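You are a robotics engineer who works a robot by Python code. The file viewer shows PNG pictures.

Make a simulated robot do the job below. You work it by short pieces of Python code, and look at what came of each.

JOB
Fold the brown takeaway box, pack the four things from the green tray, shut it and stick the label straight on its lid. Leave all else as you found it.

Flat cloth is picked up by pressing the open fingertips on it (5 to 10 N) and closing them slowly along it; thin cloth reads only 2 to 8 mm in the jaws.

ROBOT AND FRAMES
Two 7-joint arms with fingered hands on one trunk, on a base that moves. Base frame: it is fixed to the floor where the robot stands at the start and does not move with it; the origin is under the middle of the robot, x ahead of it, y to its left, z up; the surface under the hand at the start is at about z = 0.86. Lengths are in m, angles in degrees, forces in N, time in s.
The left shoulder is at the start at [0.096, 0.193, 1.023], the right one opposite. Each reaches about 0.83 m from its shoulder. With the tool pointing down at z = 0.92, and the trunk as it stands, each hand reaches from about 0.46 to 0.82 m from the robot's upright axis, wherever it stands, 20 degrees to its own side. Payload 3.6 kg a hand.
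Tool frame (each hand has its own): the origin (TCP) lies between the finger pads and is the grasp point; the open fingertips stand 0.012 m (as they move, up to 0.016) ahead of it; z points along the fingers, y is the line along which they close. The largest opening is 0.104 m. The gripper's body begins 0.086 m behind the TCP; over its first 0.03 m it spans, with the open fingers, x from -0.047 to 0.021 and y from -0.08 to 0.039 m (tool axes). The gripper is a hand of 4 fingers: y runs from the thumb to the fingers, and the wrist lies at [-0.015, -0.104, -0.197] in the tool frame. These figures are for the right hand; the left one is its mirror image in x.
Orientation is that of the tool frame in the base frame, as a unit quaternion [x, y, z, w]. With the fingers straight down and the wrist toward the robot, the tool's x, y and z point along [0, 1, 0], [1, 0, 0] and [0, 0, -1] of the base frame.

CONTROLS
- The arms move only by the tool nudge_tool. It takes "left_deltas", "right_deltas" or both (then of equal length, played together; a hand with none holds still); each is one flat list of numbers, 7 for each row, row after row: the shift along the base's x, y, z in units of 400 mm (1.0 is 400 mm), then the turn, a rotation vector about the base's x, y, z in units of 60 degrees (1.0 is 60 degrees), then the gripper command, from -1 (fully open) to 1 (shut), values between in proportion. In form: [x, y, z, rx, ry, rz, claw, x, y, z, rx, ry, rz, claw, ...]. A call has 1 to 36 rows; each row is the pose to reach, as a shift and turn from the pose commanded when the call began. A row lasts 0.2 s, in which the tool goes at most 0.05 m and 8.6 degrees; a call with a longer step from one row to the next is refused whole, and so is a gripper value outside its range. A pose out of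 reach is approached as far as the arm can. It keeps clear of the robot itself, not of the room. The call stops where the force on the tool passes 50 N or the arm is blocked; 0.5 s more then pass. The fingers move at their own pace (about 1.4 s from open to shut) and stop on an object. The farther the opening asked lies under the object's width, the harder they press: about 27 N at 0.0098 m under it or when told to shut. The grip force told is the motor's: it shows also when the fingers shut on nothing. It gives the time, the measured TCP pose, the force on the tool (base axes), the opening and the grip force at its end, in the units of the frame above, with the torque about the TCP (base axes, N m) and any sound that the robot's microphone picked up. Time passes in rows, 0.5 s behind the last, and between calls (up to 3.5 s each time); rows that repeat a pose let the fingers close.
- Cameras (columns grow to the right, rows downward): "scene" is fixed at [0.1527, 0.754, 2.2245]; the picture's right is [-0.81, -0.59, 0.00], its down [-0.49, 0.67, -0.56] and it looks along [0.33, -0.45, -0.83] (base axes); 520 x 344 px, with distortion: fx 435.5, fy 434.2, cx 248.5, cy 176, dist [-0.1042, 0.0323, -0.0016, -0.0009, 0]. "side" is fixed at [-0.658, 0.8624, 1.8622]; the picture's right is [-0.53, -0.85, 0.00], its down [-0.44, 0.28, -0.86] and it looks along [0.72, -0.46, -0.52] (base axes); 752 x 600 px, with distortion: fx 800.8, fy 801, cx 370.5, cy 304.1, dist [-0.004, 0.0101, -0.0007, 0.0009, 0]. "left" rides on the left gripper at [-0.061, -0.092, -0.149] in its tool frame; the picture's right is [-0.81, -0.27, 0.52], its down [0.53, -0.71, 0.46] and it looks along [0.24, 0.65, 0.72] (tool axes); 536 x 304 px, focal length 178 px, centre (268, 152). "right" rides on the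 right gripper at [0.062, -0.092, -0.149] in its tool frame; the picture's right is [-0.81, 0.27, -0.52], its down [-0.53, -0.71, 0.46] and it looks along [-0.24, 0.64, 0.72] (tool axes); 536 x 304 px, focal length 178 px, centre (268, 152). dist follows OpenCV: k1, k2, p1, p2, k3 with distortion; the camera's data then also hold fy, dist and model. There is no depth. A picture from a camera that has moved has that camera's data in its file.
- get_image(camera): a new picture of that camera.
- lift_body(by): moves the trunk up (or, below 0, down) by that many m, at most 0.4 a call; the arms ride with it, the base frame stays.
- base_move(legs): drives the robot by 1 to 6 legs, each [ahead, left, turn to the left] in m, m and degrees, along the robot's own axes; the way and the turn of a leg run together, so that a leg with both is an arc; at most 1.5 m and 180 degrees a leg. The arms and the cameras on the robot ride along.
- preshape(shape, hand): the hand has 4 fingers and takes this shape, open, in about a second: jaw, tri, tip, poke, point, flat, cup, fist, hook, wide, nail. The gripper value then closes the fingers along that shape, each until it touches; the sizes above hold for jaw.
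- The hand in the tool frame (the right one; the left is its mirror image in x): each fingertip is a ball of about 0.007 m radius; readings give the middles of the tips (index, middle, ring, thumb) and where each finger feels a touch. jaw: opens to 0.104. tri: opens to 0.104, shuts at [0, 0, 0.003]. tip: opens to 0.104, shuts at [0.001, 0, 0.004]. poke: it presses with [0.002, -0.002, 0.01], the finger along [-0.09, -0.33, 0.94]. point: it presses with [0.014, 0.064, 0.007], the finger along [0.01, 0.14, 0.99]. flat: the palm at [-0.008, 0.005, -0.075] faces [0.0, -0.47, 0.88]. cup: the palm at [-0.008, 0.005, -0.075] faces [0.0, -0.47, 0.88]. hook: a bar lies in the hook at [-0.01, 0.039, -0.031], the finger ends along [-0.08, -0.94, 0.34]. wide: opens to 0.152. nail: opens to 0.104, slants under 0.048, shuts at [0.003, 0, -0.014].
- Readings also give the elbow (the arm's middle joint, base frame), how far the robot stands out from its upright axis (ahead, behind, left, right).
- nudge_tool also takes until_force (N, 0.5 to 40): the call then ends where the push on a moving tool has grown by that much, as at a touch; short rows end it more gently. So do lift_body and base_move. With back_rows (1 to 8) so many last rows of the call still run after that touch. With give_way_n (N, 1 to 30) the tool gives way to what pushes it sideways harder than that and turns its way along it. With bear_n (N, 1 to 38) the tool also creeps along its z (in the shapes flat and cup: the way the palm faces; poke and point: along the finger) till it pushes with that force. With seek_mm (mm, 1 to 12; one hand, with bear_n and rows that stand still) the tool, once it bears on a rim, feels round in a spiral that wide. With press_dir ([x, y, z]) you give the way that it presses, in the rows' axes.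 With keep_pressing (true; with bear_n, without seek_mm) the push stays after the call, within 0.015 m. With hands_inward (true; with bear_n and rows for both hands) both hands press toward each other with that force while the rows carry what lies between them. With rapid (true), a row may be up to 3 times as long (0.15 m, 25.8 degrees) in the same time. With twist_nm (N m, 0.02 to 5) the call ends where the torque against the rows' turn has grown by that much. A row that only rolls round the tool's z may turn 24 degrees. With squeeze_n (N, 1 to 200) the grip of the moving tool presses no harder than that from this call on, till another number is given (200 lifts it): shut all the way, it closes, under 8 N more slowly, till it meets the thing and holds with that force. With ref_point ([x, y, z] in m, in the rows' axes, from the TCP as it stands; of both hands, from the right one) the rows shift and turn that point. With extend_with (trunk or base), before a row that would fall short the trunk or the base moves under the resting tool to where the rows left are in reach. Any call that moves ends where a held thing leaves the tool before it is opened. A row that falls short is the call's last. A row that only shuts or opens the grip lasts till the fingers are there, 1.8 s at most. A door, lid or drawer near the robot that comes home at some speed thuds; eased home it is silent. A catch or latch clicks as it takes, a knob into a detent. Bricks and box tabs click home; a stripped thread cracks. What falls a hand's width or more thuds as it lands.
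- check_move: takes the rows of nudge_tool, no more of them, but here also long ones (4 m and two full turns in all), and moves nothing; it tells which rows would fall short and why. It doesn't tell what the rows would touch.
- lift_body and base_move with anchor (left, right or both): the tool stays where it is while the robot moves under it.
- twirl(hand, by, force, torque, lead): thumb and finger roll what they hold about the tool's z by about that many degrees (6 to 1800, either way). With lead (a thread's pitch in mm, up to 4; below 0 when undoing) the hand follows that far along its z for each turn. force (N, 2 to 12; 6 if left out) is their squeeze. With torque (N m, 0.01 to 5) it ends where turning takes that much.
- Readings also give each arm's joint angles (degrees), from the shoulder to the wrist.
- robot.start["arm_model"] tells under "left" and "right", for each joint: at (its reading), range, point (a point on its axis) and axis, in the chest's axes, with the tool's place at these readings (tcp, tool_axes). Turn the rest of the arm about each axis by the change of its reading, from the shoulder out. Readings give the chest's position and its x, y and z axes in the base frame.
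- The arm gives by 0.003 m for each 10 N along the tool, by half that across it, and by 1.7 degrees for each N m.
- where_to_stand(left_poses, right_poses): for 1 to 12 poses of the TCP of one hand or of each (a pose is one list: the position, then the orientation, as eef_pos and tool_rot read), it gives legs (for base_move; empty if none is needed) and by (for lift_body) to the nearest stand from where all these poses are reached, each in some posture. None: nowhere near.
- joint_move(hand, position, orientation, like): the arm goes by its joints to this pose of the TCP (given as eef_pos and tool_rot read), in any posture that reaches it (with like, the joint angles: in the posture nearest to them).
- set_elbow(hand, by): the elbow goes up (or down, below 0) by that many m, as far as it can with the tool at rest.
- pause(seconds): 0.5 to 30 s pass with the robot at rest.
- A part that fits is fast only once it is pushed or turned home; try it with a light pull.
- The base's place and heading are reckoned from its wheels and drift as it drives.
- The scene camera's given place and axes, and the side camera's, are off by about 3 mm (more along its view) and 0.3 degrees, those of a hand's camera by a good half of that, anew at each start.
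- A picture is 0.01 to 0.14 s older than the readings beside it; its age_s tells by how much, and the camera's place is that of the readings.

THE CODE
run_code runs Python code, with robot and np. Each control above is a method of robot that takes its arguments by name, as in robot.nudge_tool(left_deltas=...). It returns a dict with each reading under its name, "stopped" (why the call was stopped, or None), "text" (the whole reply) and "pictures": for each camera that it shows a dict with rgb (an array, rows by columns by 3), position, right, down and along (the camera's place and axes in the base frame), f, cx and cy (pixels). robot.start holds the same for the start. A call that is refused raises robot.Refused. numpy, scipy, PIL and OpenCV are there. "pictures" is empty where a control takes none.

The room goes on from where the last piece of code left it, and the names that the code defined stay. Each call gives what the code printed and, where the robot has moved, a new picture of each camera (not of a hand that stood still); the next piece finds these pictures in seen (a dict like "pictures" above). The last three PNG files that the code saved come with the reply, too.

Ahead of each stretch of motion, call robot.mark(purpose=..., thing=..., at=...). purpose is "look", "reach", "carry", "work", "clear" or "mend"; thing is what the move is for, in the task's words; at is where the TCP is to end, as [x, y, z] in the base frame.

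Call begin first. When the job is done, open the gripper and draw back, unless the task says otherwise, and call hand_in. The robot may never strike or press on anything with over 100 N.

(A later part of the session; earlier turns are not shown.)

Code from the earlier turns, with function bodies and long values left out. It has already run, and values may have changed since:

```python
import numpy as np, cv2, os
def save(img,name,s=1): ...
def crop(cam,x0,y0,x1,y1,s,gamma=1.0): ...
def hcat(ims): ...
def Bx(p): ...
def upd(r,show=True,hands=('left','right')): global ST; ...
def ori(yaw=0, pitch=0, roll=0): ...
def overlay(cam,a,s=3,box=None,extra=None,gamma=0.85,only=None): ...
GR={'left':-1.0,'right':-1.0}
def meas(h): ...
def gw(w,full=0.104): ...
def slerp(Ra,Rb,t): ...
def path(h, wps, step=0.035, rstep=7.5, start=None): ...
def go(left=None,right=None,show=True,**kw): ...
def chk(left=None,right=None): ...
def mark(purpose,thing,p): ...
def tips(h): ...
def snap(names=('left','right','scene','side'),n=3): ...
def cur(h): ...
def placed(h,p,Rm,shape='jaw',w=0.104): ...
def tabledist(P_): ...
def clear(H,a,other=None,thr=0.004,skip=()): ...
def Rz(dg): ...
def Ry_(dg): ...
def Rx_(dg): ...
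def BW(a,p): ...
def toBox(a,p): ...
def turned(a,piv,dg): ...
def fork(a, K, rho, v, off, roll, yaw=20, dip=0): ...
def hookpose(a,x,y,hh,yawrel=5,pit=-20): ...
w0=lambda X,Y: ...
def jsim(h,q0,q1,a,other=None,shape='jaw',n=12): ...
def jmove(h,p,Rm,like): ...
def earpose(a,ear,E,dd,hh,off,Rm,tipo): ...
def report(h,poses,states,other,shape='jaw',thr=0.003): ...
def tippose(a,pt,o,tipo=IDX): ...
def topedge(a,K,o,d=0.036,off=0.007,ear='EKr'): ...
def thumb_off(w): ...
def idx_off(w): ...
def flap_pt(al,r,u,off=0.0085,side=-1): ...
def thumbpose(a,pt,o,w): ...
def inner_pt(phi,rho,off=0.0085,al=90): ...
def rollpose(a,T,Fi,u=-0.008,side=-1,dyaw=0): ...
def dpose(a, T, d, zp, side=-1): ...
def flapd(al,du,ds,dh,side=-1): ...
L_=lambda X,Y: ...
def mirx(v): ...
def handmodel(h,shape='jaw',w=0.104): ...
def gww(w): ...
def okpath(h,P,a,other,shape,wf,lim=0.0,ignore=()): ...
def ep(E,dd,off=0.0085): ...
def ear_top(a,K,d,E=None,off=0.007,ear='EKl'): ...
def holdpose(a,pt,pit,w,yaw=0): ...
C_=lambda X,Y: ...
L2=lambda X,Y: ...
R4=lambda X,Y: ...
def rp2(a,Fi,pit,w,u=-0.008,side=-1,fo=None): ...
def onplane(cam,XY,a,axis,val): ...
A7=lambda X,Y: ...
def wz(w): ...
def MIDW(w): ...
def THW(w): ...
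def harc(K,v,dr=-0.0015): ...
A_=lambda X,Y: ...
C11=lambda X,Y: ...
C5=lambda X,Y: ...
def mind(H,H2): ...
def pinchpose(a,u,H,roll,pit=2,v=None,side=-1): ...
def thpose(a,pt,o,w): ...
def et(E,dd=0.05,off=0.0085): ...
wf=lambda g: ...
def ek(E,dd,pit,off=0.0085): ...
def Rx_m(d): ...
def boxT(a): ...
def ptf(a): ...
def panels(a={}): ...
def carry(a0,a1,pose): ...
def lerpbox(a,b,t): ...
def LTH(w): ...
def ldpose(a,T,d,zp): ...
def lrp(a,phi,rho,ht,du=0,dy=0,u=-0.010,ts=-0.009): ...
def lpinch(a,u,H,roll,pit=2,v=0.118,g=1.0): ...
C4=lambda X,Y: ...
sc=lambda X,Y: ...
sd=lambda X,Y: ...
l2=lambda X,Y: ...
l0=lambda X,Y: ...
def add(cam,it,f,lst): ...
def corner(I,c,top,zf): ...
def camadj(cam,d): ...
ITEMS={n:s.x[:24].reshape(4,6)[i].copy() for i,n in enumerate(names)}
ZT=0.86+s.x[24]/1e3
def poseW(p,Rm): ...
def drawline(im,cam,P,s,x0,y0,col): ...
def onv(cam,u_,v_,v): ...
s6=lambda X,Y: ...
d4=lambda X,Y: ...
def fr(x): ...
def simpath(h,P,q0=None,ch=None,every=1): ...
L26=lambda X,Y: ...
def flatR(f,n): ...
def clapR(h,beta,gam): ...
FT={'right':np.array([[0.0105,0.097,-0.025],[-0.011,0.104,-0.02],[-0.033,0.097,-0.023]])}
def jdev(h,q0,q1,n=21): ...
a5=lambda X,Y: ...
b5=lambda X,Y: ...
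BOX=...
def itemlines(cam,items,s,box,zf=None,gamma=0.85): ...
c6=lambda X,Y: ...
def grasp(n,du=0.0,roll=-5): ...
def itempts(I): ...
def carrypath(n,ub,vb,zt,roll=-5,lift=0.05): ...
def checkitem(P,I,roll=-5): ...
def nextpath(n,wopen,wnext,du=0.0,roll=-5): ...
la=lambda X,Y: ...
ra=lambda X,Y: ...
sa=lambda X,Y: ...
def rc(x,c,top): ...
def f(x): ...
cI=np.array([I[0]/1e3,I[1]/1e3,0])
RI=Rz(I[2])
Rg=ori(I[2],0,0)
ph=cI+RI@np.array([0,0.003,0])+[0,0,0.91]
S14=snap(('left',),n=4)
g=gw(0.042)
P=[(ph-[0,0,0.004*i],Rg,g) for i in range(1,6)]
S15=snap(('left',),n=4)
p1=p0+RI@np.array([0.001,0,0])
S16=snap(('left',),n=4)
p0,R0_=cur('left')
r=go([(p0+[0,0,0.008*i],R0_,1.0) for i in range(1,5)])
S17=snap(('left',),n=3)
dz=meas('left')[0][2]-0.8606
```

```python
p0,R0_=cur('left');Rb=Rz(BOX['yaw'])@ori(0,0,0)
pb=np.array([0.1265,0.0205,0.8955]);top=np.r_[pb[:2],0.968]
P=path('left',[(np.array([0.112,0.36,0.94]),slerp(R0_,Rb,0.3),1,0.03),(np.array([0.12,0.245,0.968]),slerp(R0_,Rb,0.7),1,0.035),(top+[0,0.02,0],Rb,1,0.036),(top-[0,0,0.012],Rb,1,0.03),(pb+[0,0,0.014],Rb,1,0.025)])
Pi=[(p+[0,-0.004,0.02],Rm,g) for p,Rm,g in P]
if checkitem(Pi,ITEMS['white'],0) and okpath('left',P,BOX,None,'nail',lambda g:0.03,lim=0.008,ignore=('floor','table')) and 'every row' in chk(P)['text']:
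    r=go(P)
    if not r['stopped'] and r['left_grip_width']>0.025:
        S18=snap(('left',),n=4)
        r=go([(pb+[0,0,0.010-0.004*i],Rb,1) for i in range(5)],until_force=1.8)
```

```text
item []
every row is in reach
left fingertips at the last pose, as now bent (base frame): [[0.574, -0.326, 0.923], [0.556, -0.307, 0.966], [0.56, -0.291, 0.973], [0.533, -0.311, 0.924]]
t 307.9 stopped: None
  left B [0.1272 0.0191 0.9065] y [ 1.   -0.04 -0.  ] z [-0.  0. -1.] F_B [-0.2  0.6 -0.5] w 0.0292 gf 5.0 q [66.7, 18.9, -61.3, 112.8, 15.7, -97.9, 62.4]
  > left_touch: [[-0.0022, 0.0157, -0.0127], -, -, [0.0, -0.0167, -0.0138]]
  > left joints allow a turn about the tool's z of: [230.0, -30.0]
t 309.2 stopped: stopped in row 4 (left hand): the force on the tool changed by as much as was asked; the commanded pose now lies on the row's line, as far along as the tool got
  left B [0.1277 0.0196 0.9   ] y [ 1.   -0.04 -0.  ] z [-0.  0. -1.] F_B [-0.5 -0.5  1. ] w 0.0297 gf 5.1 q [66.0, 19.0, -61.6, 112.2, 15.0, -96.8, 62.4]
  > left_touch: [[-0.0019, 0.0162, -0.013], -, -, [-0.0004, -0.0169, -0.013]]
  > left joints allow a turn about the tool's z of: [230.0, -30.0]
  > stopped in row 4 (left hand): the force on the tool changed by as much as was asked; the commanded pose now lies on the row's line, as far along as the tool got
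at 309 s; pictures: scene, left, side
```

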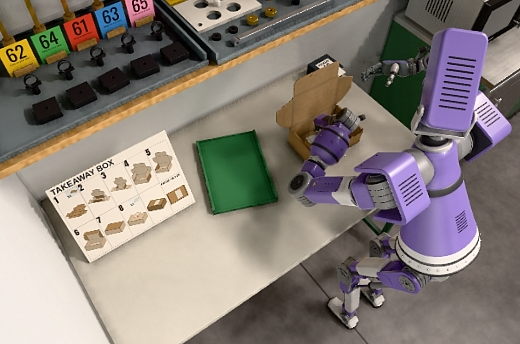

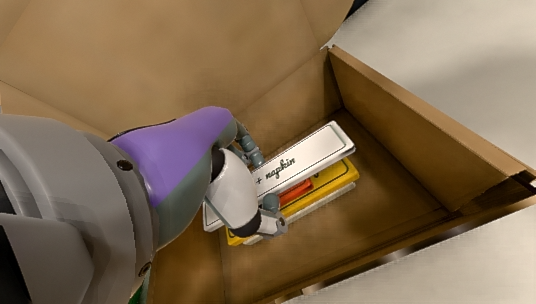

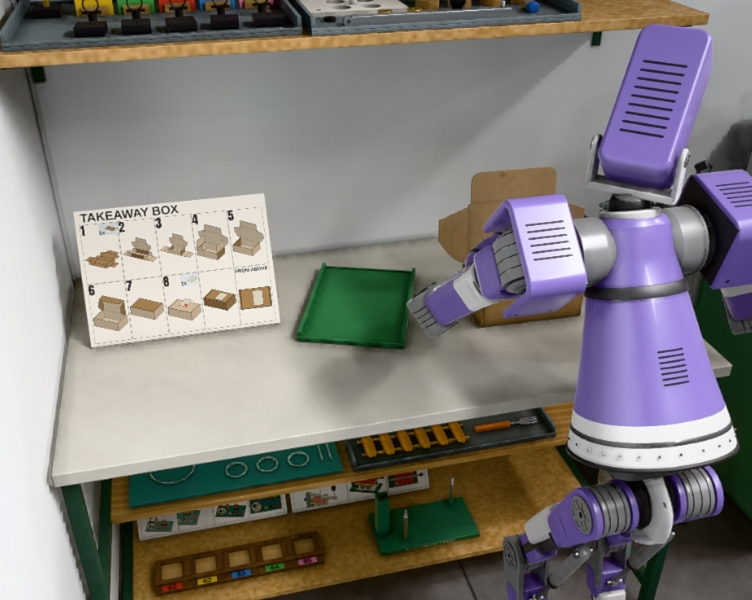

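```python
p0,R0_=cur('left');g0=gw(0.044)
Rcl=clapR('left',35,20);pcl=BW(BOX,(0.11,0.235,0.185))-Rcl@FT['left'][1];print(pcl)
P=[(p0,R0_,g0)]+path('left',[(np.r_[p0[:2],0.95],R0_,g0,0.025),(np.array([0.115,0.07,0.995]),slerp(R0_,Rcl,0.2),g0,0.04),(pcl,Rcl,g0,0.04)],start=(p0,R0_,g0),rstep=8.3)
simpath('left',P,every=2)
ok=okpath('left',P,BOX,None,'nail',lambda g:0.044,lim=0.008,ignore=('floor','table'));c=chk(P)
print(clear(placed('left',pcl,Rcl,'flat'),BOX,thr=0.04),clear(placed('right',*cur('right'),'flat'),BOX,thr=0.04))
if ok and 'every row' in c['text']:
    mark('reach','lid of the box',pcl)
    r=go(P,squeeze_n=25)
    r=upd(robot.preshape(shape='flat',hand='left'),hands=('left',));GR['left']=-1
    r=upd(robot.preshape(shape='flat',hand='right'),hands=('right',));GR['right']=-1
    print(r['left_fingertips'],r['right_fingertips'])
```

```text
[0.143  0.2387 1.084 ]
0 [0.128 0.02  0.9  ] [ 78.  23. -74. 112.  24. -93.  74.] err 0.0 elbow [-0.04  0.32  1.05]
2 [0.128 0.02  0.95 ] [102.  25. -92. 115.  41. -87.  90.] err 0.0 elbow [-0.    0.33  1.16]
4 [0.115 0.07  0.995] [104.  45. -86. 125.  52. -73.  89.] err 0.0 elbow [-0.05  0.42  1.18]
6 [0.122 0.112 1.017] [ 97.  59. -77. 124.  65. -56.  79.] err 0.0 elbow [-0.11  0.47  1.18]
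8 [0.129 0.154 1.039] [ 89.  69. -69. 117.  89. -43.  62.] err 0.0 elbow [-0.16  0.5   1.17]
10 [0.136 0.197 1.062] [ 71.  72. -51. 108. 117. -42.  40.] err 0.0 elbow [-0.19  0.51  1.16]
12 [0.143 0.239 1.084] [ 44.  59. -12.  97. 121. -59.  38.] err 0.0 elbow [-0.21  0.48  1.08]
CONTACTS [(0, ['idx-K 6']), (1, ['idx-L 8'])]
every row is in reach
left fingertips at the last pose, as now bent (base frame): [[0.662, -0.11, 1.082], [0.659, -0.059, 1.085], [0.657, -0.048, 1.071], [0.624, -0.091, 1.095]]
[] []
at 309 s; pictures: scene, side
```

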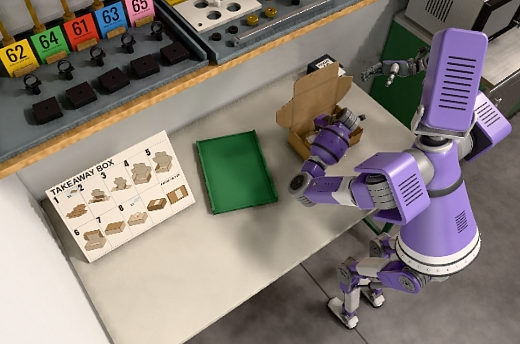

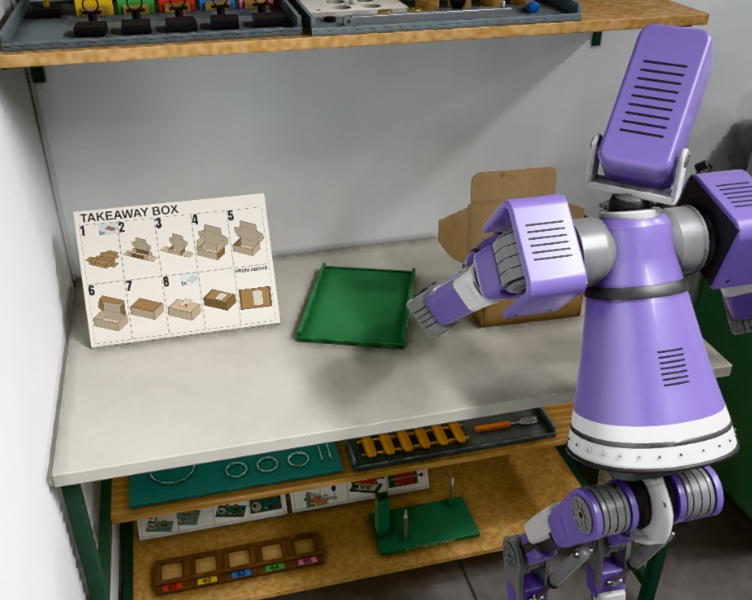

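```python
ok=okpath('left',P,BOX,None,'nail',lambda g:0.044,lim=0.004,ignore=('floor','table'))
if ok:
    mark('reach','lid of the box',pcl)
    r=go(P,squeeze_n=25)
    r=upd(robot.preshape(shape='flat',hand='left'),hands=('left',));GR['left']=-1
    r=upd(robot.preshape(shape='flat',hand='right'),hands=('right',));GR['right']=-1
    print(r['left_fingertips'],r['right_fingertips'])
    S19=snap(n=6)
    save(overlay(S19['left'],BOX,2.6),'a.png');save(overlay(S19['right'],BOX,2.6),'b.png')
```

```text
t 313.1 stopped: None
  left B [0.1421 0.239  1.0836] y [ 0.94 -0.13 -0.3 ] z [-0.19 -0.97 -0.16] F_B [-0.5 -0.2 -0.9] w 0.0436 gf 0.0 q [43.0, 37.5, 9.8, 96.9, 99.5, -81.6, 45.7]
  > left joints allow a turn about the tool's z of: [110.0, -110.0]
t 314.0 stopped: None
  left B [0.1423 0.2392 1.0836] y [ 0.94 -0.13 -0.3 ] z [-0.19 -0.97 -0.16] F_B [-0.1  0.1 -0.4] w 0.096 gf 0.0 q [43.1, 37.5, 9.7, 96.9, 99.4, -81.6, 45.7]
t 314.9 stopped: None
  right B [ 0.1236 -0.2096  1.0828] y [ 0.95  0.06 -0.3 ] z [-0.11  0.98 -0.16] F_B [ 0.3 -0.6 -0.7] w 0.0003 gf 0.1 q [37.5, 34.4, 19.5, 102.5, 95.6, -84.7, 48.4]
[[-0.0115, 0.0962, -0.0251], [0.0105, 0.1064, -0.019], [0.0335, 0.0973, -0.0242], [-0.0411, 0.0571, -0.047]] [[0.0108, 0.0901, -0.019], [-0.0105, 0.1022, -0.0144], [-0.0316, 0.0923, -0.0171], [0.0467, 0.0534, -0.0451]]
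at 315 s; pictures: scene, right, left, side, a.png, b.png
```

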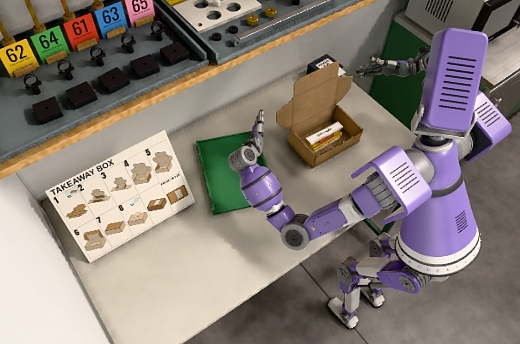

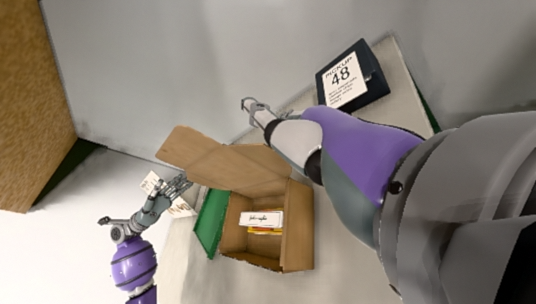

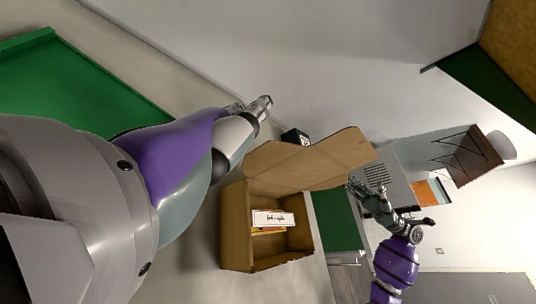

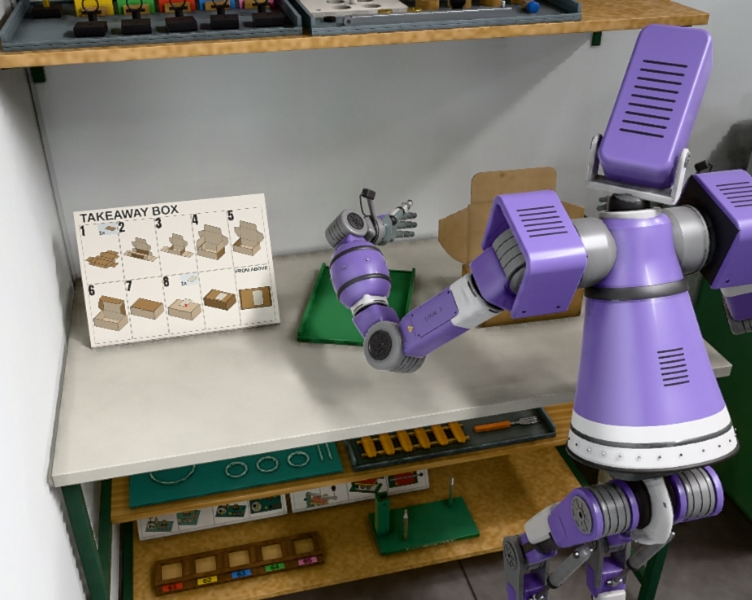

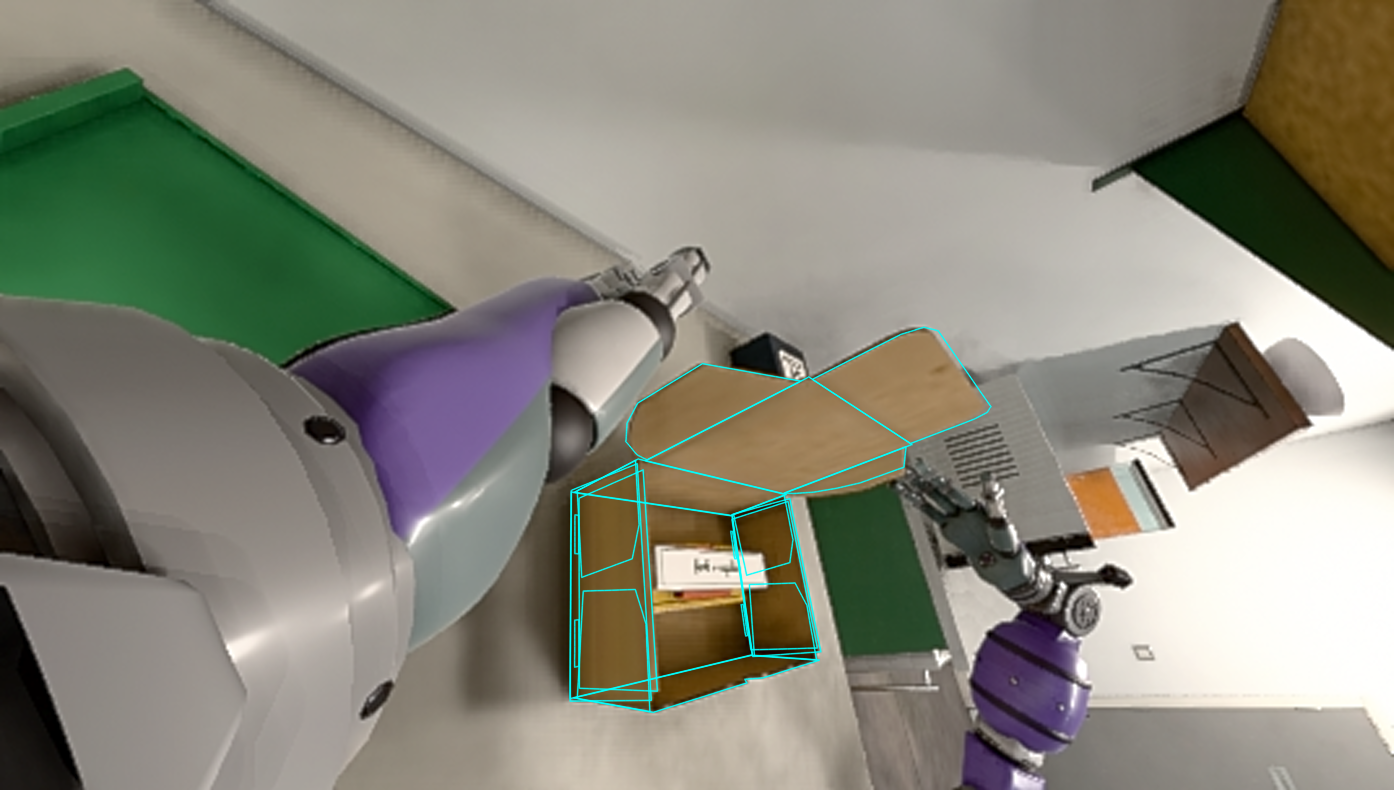

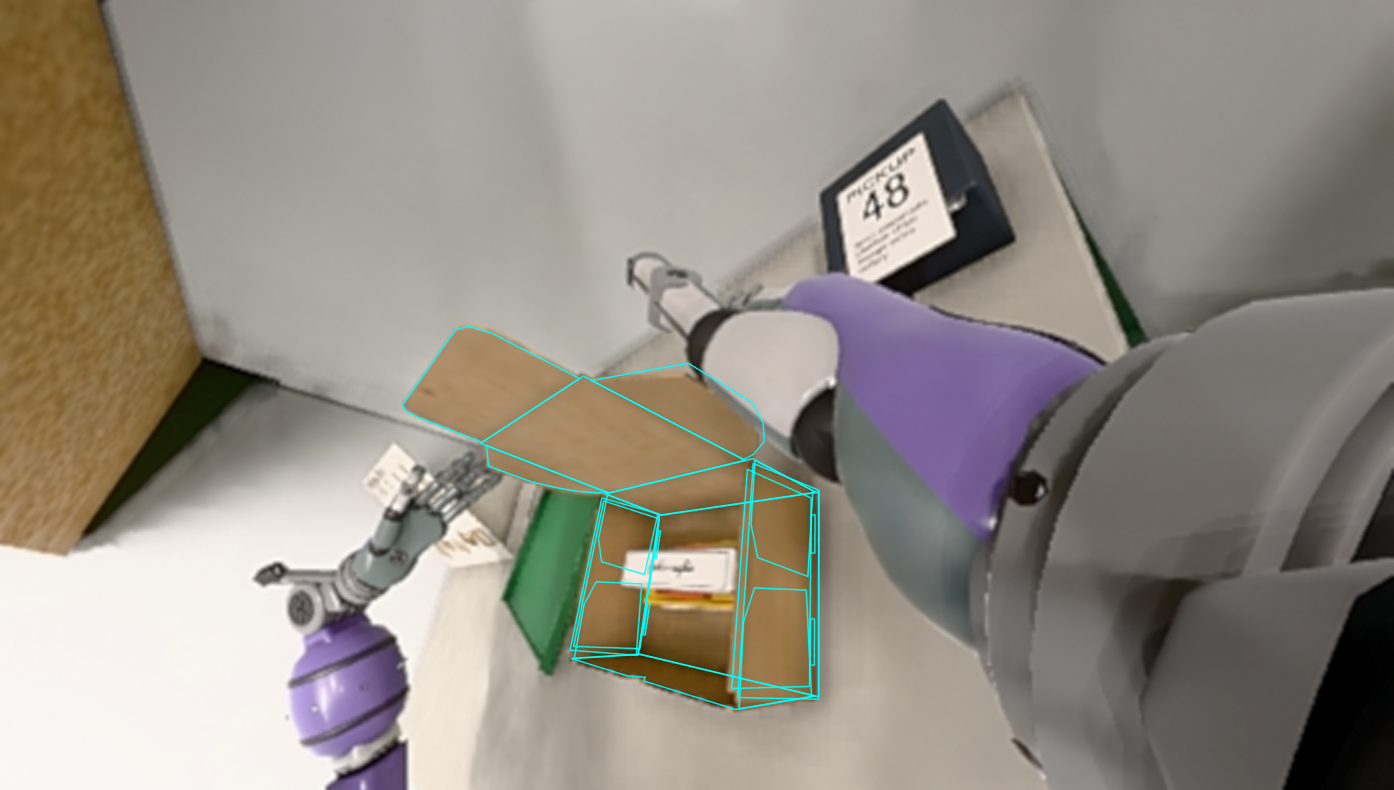

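```python
S19=snap(n=8)
BOX.update(Wr=6,Wl=0)
save(overlay(S19['left'],BOX,7.5,(210,115,395,285)),'a.png');save(overlay(S19['right'],BOX,7.5,(145,115,330,285)),'b.png')
```

```text
at 315 s; pictures: a.png, b.png
```

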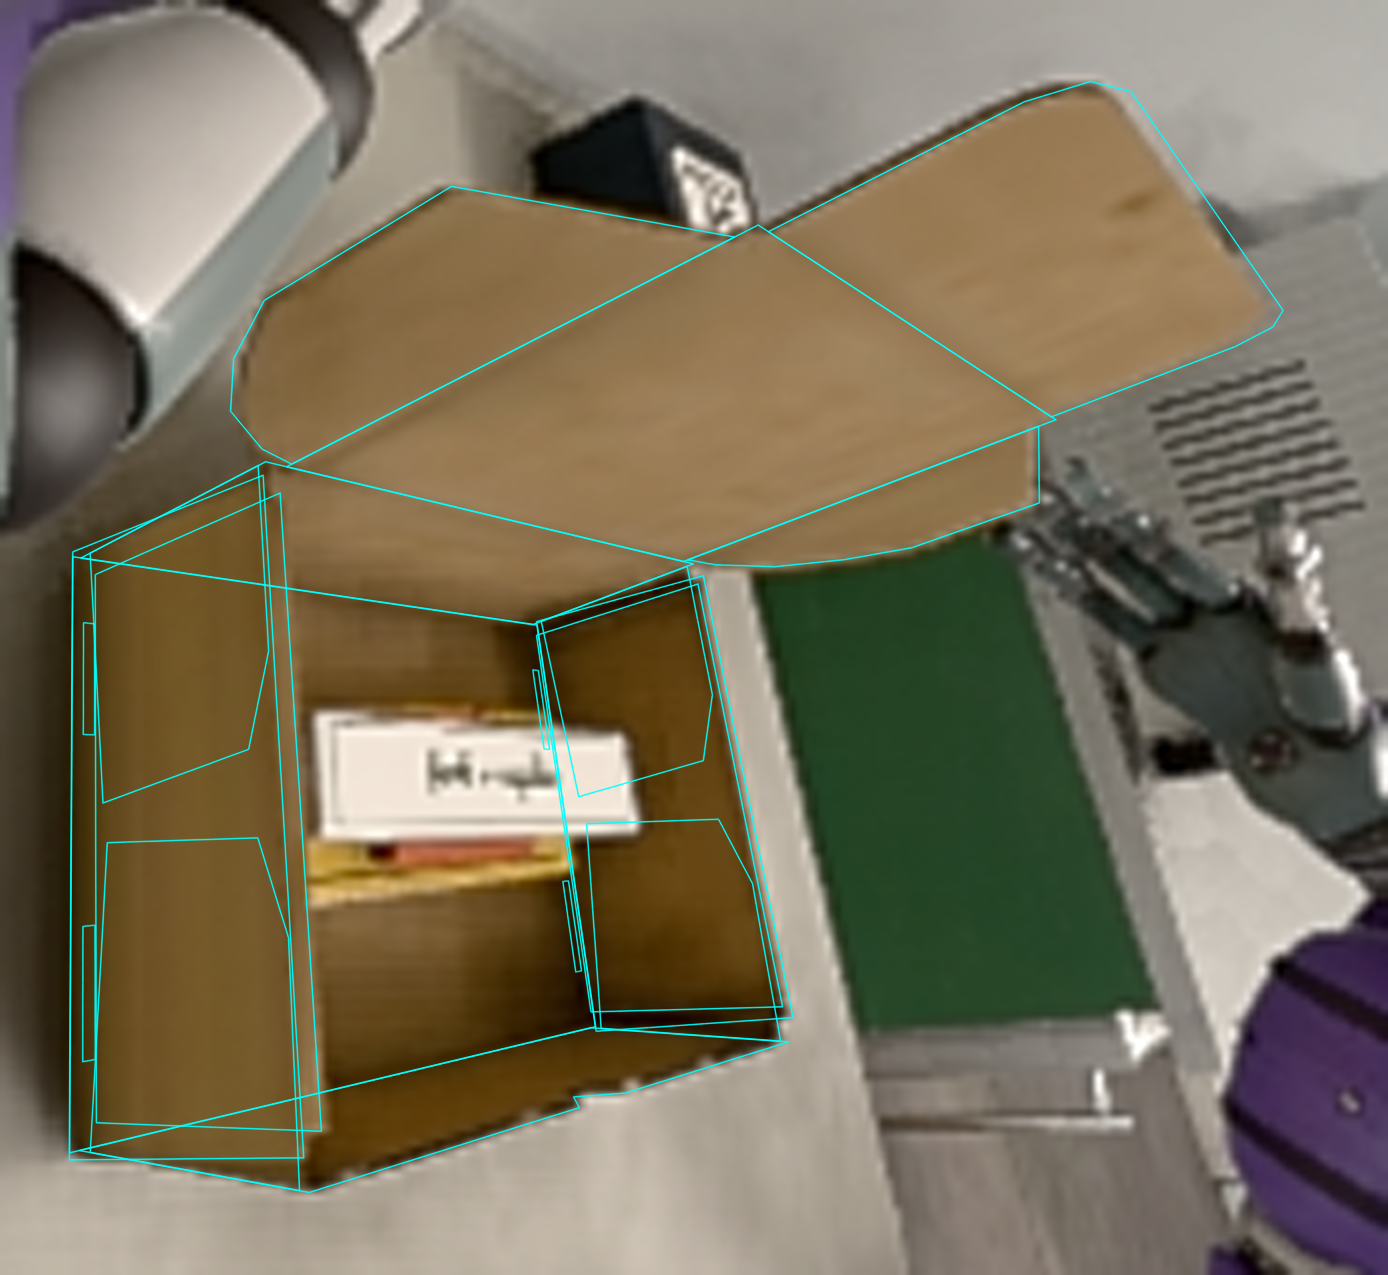

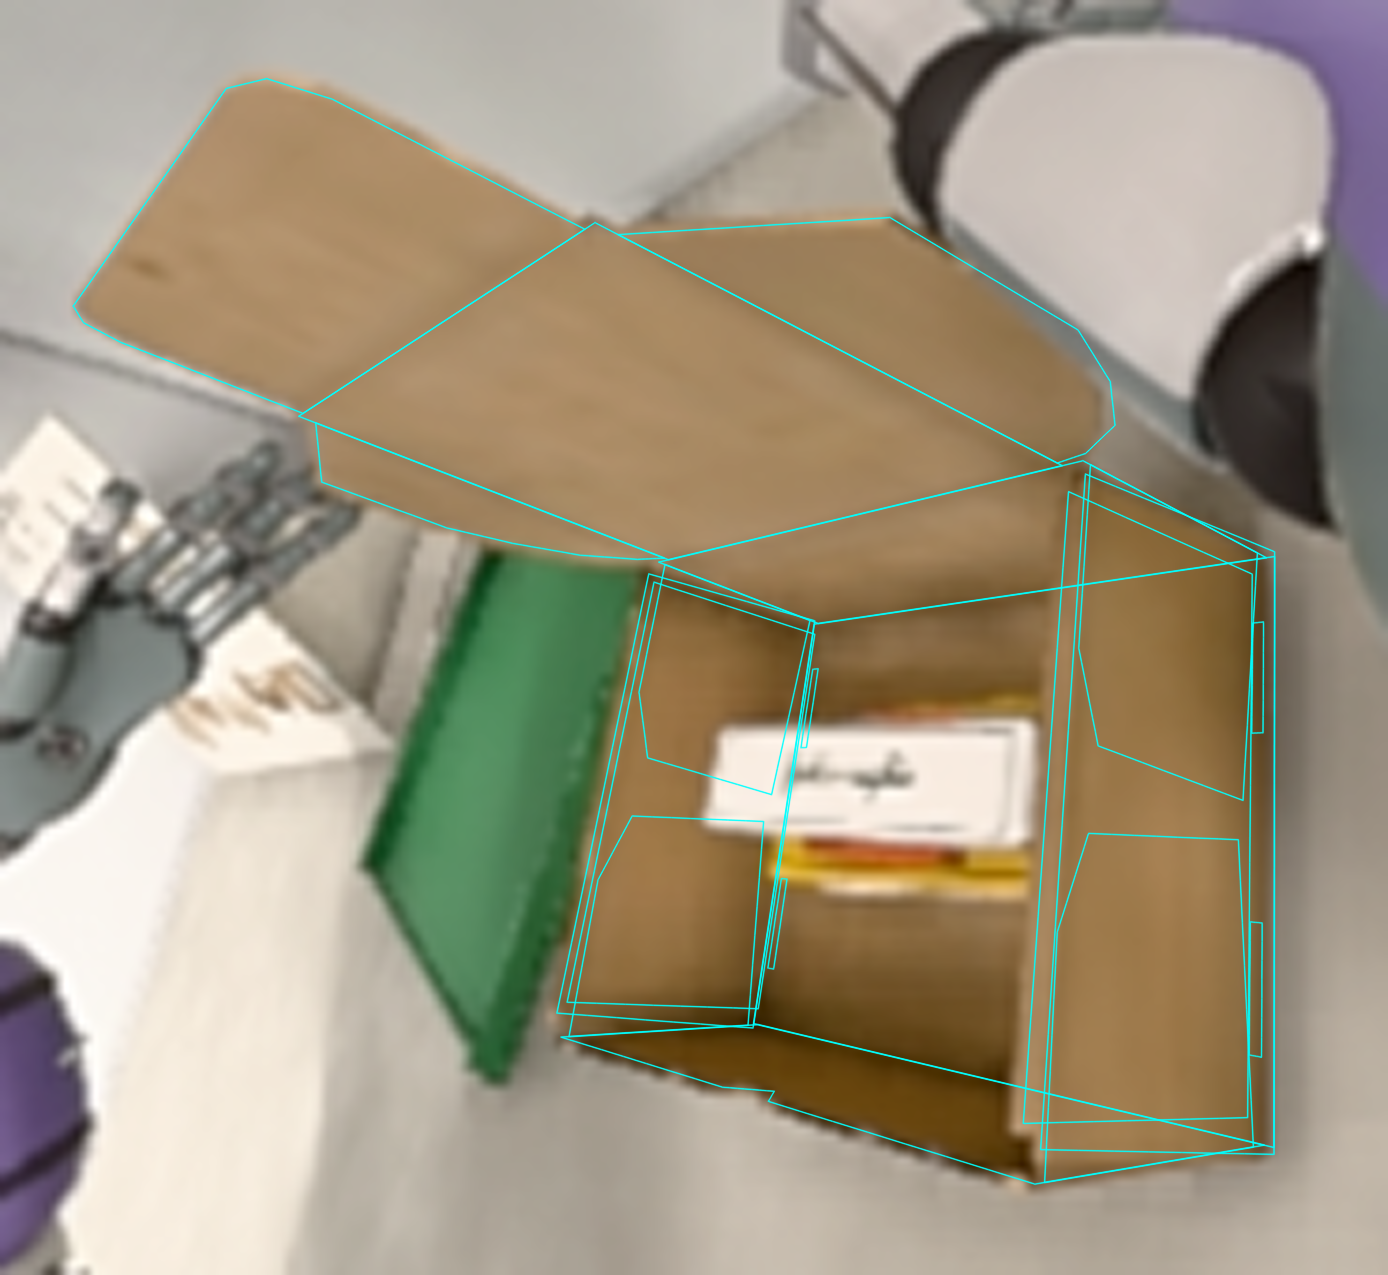

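```python
BOX['v']=0.018
FT['left']=np.array([[-0.0115,0.0962,-0.0251],[0.0105,0.1055,-0.0195],[0.0335,0.0973,-0.0242]]);FT['right']=FT['left']*[-1,1,1]
def lidf(a):
    Rm,t=ptf(a)['L'];o=Rm@np.array([0.158,0,0])+t
    return o,Rm[:,0],Rm[:,1],-Rm[:,2]   # origin, r, v, outer normal
def lp(a,r_,v_,h_):
    o,er,ev,eh=lidf(a);return o+er*r_+ev*v_+eh*h_
BETA=40
def claptip(h,lam,Wd,r0=0.105,gap=0.0):
    s=1 if h=='left' else -1;a=dict(BOX,L=lam);w=np.radians(Wd);b=np.radians(BETA)
    if Wd<=90-BETA:
        sl=0.033;rho=0.0098+gap
        hh=-0.071*np.sin(w)+sl*np.cos(b)+rho*np.sin(b);vv=0.11+0.071*np.cos(w)-sl*np.sin(b)+rho*np.cos(b)
    else:
        d=np.interp(Wd,[90-BETA,100],[0.038,0.033]);rho=0.009+gap
        hh=-d*np.sin(w)+rho*np.cos(w);vv=0.11+d*np.cos(w)+rho*np.sin(w)
    return lp(a,r0,s*vv,hh)
def clappose(h,lam,Wd,gam=20,gap=0.0):
    Rm=clapR(h,BETA,gam);return claptip(h,lam,Wd,gap=gap)-Rm@FT[h][1],Rm,-1
seq=[(0,0,0.012),(1,2,0),(6,6,0),(10,14,0),(10,25,0),(9,37,0),(8,50,0),(7,62,0),(6,74,0),(5,86,0),(5,97,0)]
PP={}
for h in('left','right'):
    P=path(h,[clappose(h,0,0,gap=0.012)],step=0.02)
    print(h,len(P))
    PP[h]=P+[clappose(h,l,w,gap=gp) for l,w,gp in seq[1:]]
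    for (l,w,gp),(p,Rm,g) in zip(seq,PP[h][-len(seq):]):
        a=dict(BOX,L=l,Wl=w,Wr=w);print(l,w,toBox(BOX,p+Rm@FT[h][1]).round(3),clear(placed(h,p,Rm,'flat'),a,thr=0.006))
    simpath(h,PP[h],every=6)
c=chk(PP['left'],PP['right'])
```

```text
left 3
0 0 [0.13  0.176 0.183] []
1 2 [0.118 0.167 0.184] ['mid-Wl 1', 'ring-Wl 2']
6 6 [0.104 0.167 0.187] ['mid-Wl 2', 'ring-Wl 2']
10 14 [0.087 0.165 0.187] ['mid-Wl 2', 'ring-Wl 2']
10 25 [0.074 0.161 0.186] ['mid-Wl 2', 'ring-Wl 2']
9 37 [0.064 0.153 0.185] ['mid-Wl 2', 'ring-Wl 1']
8 50 [0.054 0.142 0.185] ['idx-Wl 3', 'mid-Wl 1', 'ring-Wl -0']
7 62 [0.05  0.135 0.185] ['idx-Wl 2', 'mid-Wl 1', 'ring-Wl 3']
6 74 [0.048 0.128 0.185] ['idx-Wl 2', 'mid-Wl 1']
5 86 [0.048 0.121 0.186] ['idx-Wl 3', 'mid-Wl 1']
5 97 [0.048 0.115 0.186] ['idx-Wl 3', 'mid-Wl 2']
0 [0.148 0.223 1.083] [ 45.  41.   3.  96. 103. -76.  45.] err 0.0 elbow [-0.18  0.42  1.02]
6 [0.103 0.177 1.085] [ 38.  46.  -1. 109. 106. -68.  49.] err 0.0 elbow [-0.21  0.44  1.02]
12 [0.074 0.132 1.085] [ 34.  45.  -3. 120. 100. -63.  57.] err 0.0 elbow [-0.22  0.44  1.01]
right 3
0 0 [ 0.13  -0.176  0.183] []
1 2 [ 0.118 -0.167  0.184] ['mid-Wr 1', 'ring-Wr 2']
6 6 [ 0.104 -0.167  0.187] ['mid-Wr 2', 'ring-Wr 2']
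10 14 [ 0.087 -0.165  0.187] ['mid-Wr 2', 'ring-Wr 2']
10 25 [ 0.074 -0.161  0.186] ['mid-Wr 2', 'ring-Wr 2']
9 37 [ 0.064 -0.153  0.185] ['mid-Wr 2', 'ring-Wr 1']
8 50 [ 0.054 -0.142  0.185] ['idx-Wr 3', 'mid-Wr 1', 'ring-Wr -0']
7 62 [ 0.05  -0.135  0.185] ['idx-Wr 2', 'mid-Wr 1', 'ring-Wr 3']
6 74 [ 0.048 -0.128  0.185] ['idx-Wr 2', 'mid-Wr 1']
5 86 [ 0.048 -0.121  0.186] ['idx-Wr 3', 'mid-Wr 1']
5 97 [ 0.048 -0.115  0.186] ['idx-Wr 3', 'mid-Wr 2']
0 [ 0.132 -0.192  1.083] [ 38.  40.  11. 102. 100. -77.  48.] err 0.0 elbow [-0.2  -0.37  1.  ]
6 [ 0.09  -0.139  1.085] [ 30.  46.   6. 115. 104. -66.  52.] err 0.0 elbow [-0.23 -0.4   1.01]
12 [ 0.065 -0.092  1.085] [ 28.  46.   3. 125.  97. -60.  60.] err 0.0 elbow [-0.24 -0.39  1.01]
every row is in reach
left fingertips at the last pose, as now bent (base frame): [[0.633, -0.223, 1.071], [0.634, -0.226, 1.045], [0.625, -0.211, 1.028], [0.618, -0.194, 1.114]]
right fingertips at the last pose, as now bent (base frame): [[0.547, -0.435, 1.071], [0.55, -0.436, 1.047], [0.534, -0.438, 1.03], [0.519, -0.45, 1.12]]
at 315 s; pictures: scene, side
```

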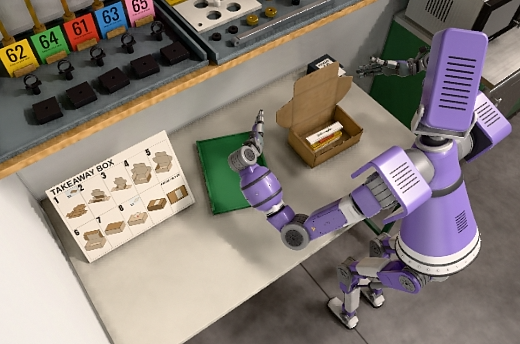

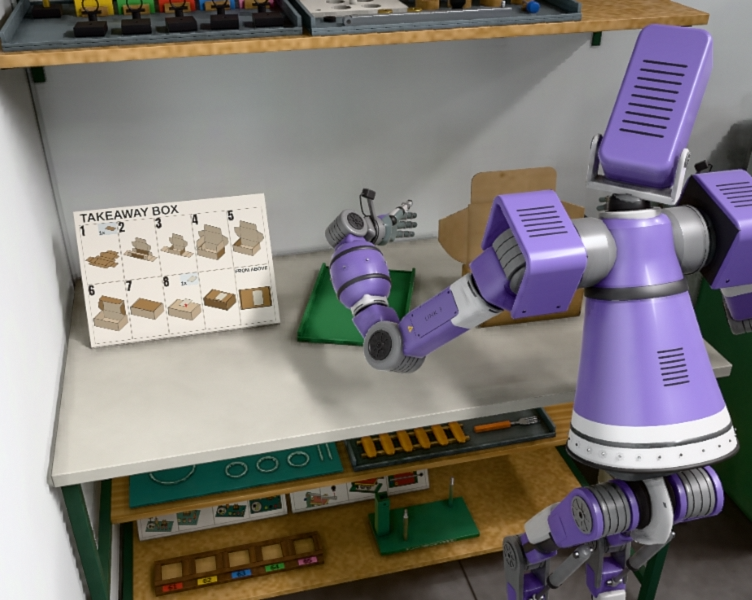

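```python
mark('work','wings of the lid',PP['left'][-1][0])
r=go(PP['left'][:8],PP['right'][:8])
print(Bx(r['left_elbow']),Bx(r['right_elbow']))
S20=snap(n=4);a=dict(BOX,L=9,Wl=37,Wr=37)
save(hcat([overlay(S20['left'],a,3.6,(190,90,400,300)),overlay(S20['right'],a,3.6,(136,90,346,300))]),'a.png')
```

```text
t 317.8 stopped: None
  left B [0.0919 0.1715 1.0848] y [ 0.93 -0.21 -0.3 ] z [-0.26 -0.95 -0.16] F_B [1.  2.1 0.3] w 0.0002 gf 0.0 q [36.5, 34.3, 8.4, 112.5, 97.0, -79.1, 53.0]
  right B [ 0.0769 -0.1296  1.0845] y [ 0.94  0.14 -0.3 ] z [-0.19  0.97 -0.16] F_B [ 0.3 -3.4 -0.1] w 0.0003 gf 0.2 q [31.4, 30.7, 15.6, 118.2, 93.2, -81.3, 55.9]
  > left_touch: [-, -, [0.0324, 0.0802, -0.028], -]
  > right_touch: [-, -, [-0.0312, 0.0599, -0.0454], -]
  > left joints allow a turn about the tool's z of: [130.0, -140.0]
  > right joints allow a turn about the tool's z of: [160.0, -150.0]
[-0.203   0.3967  0.9793] [-0.2251 -0.3345  0.9629]
at 318 s; pictures: scene, right, left, side, a.png
```

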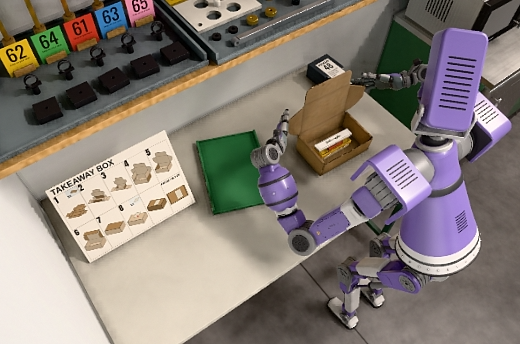

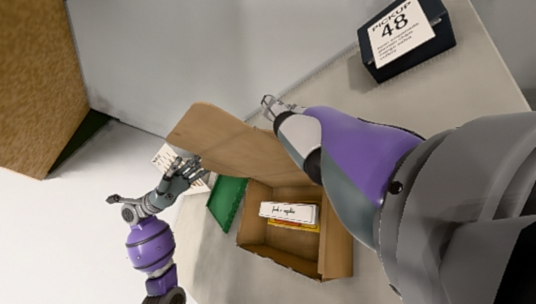

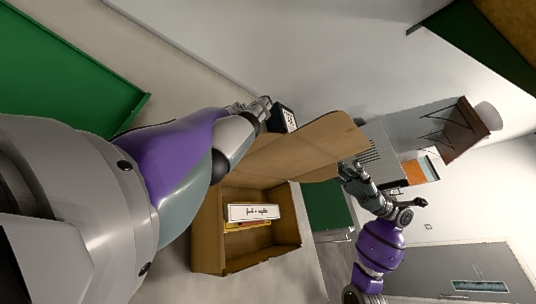

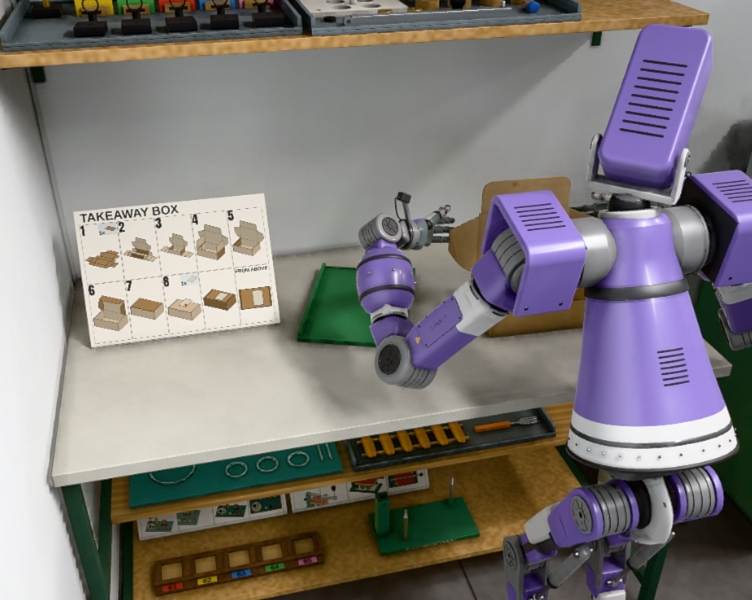

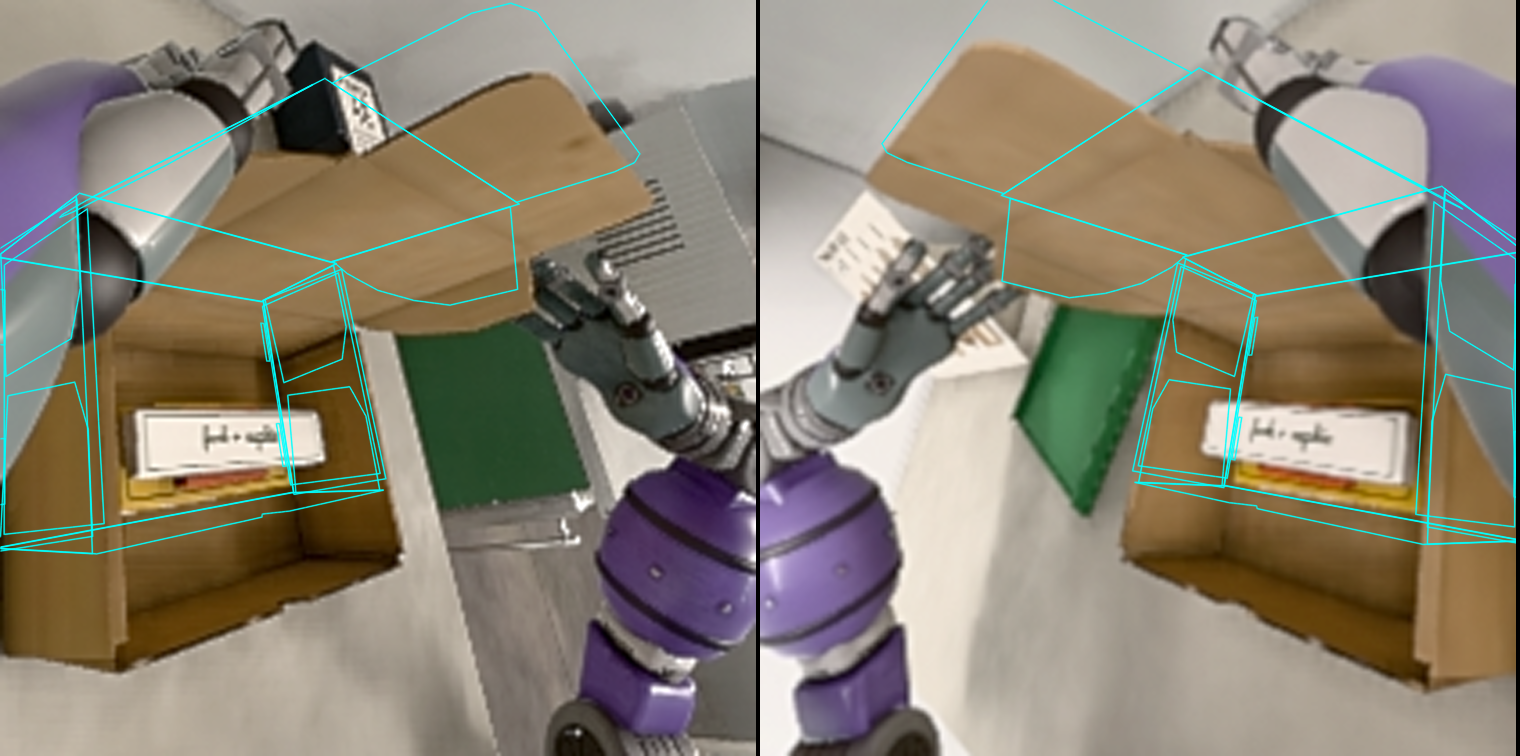

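```python
S20=snap(n=8)
save(crop(S20['left'],180,95,385,290,7,0.85),'a.png');save(crop(S20['right'],155,90,360,290,7,0.85),'b.png')
save(hcat([crop(S20['scene'],270,55,390,185,6),crop(S20['side'],420,170,600,350,4.33)]),'c.png')
```

```text
at 318 s; pictures: a.png, b.png, c.png
```

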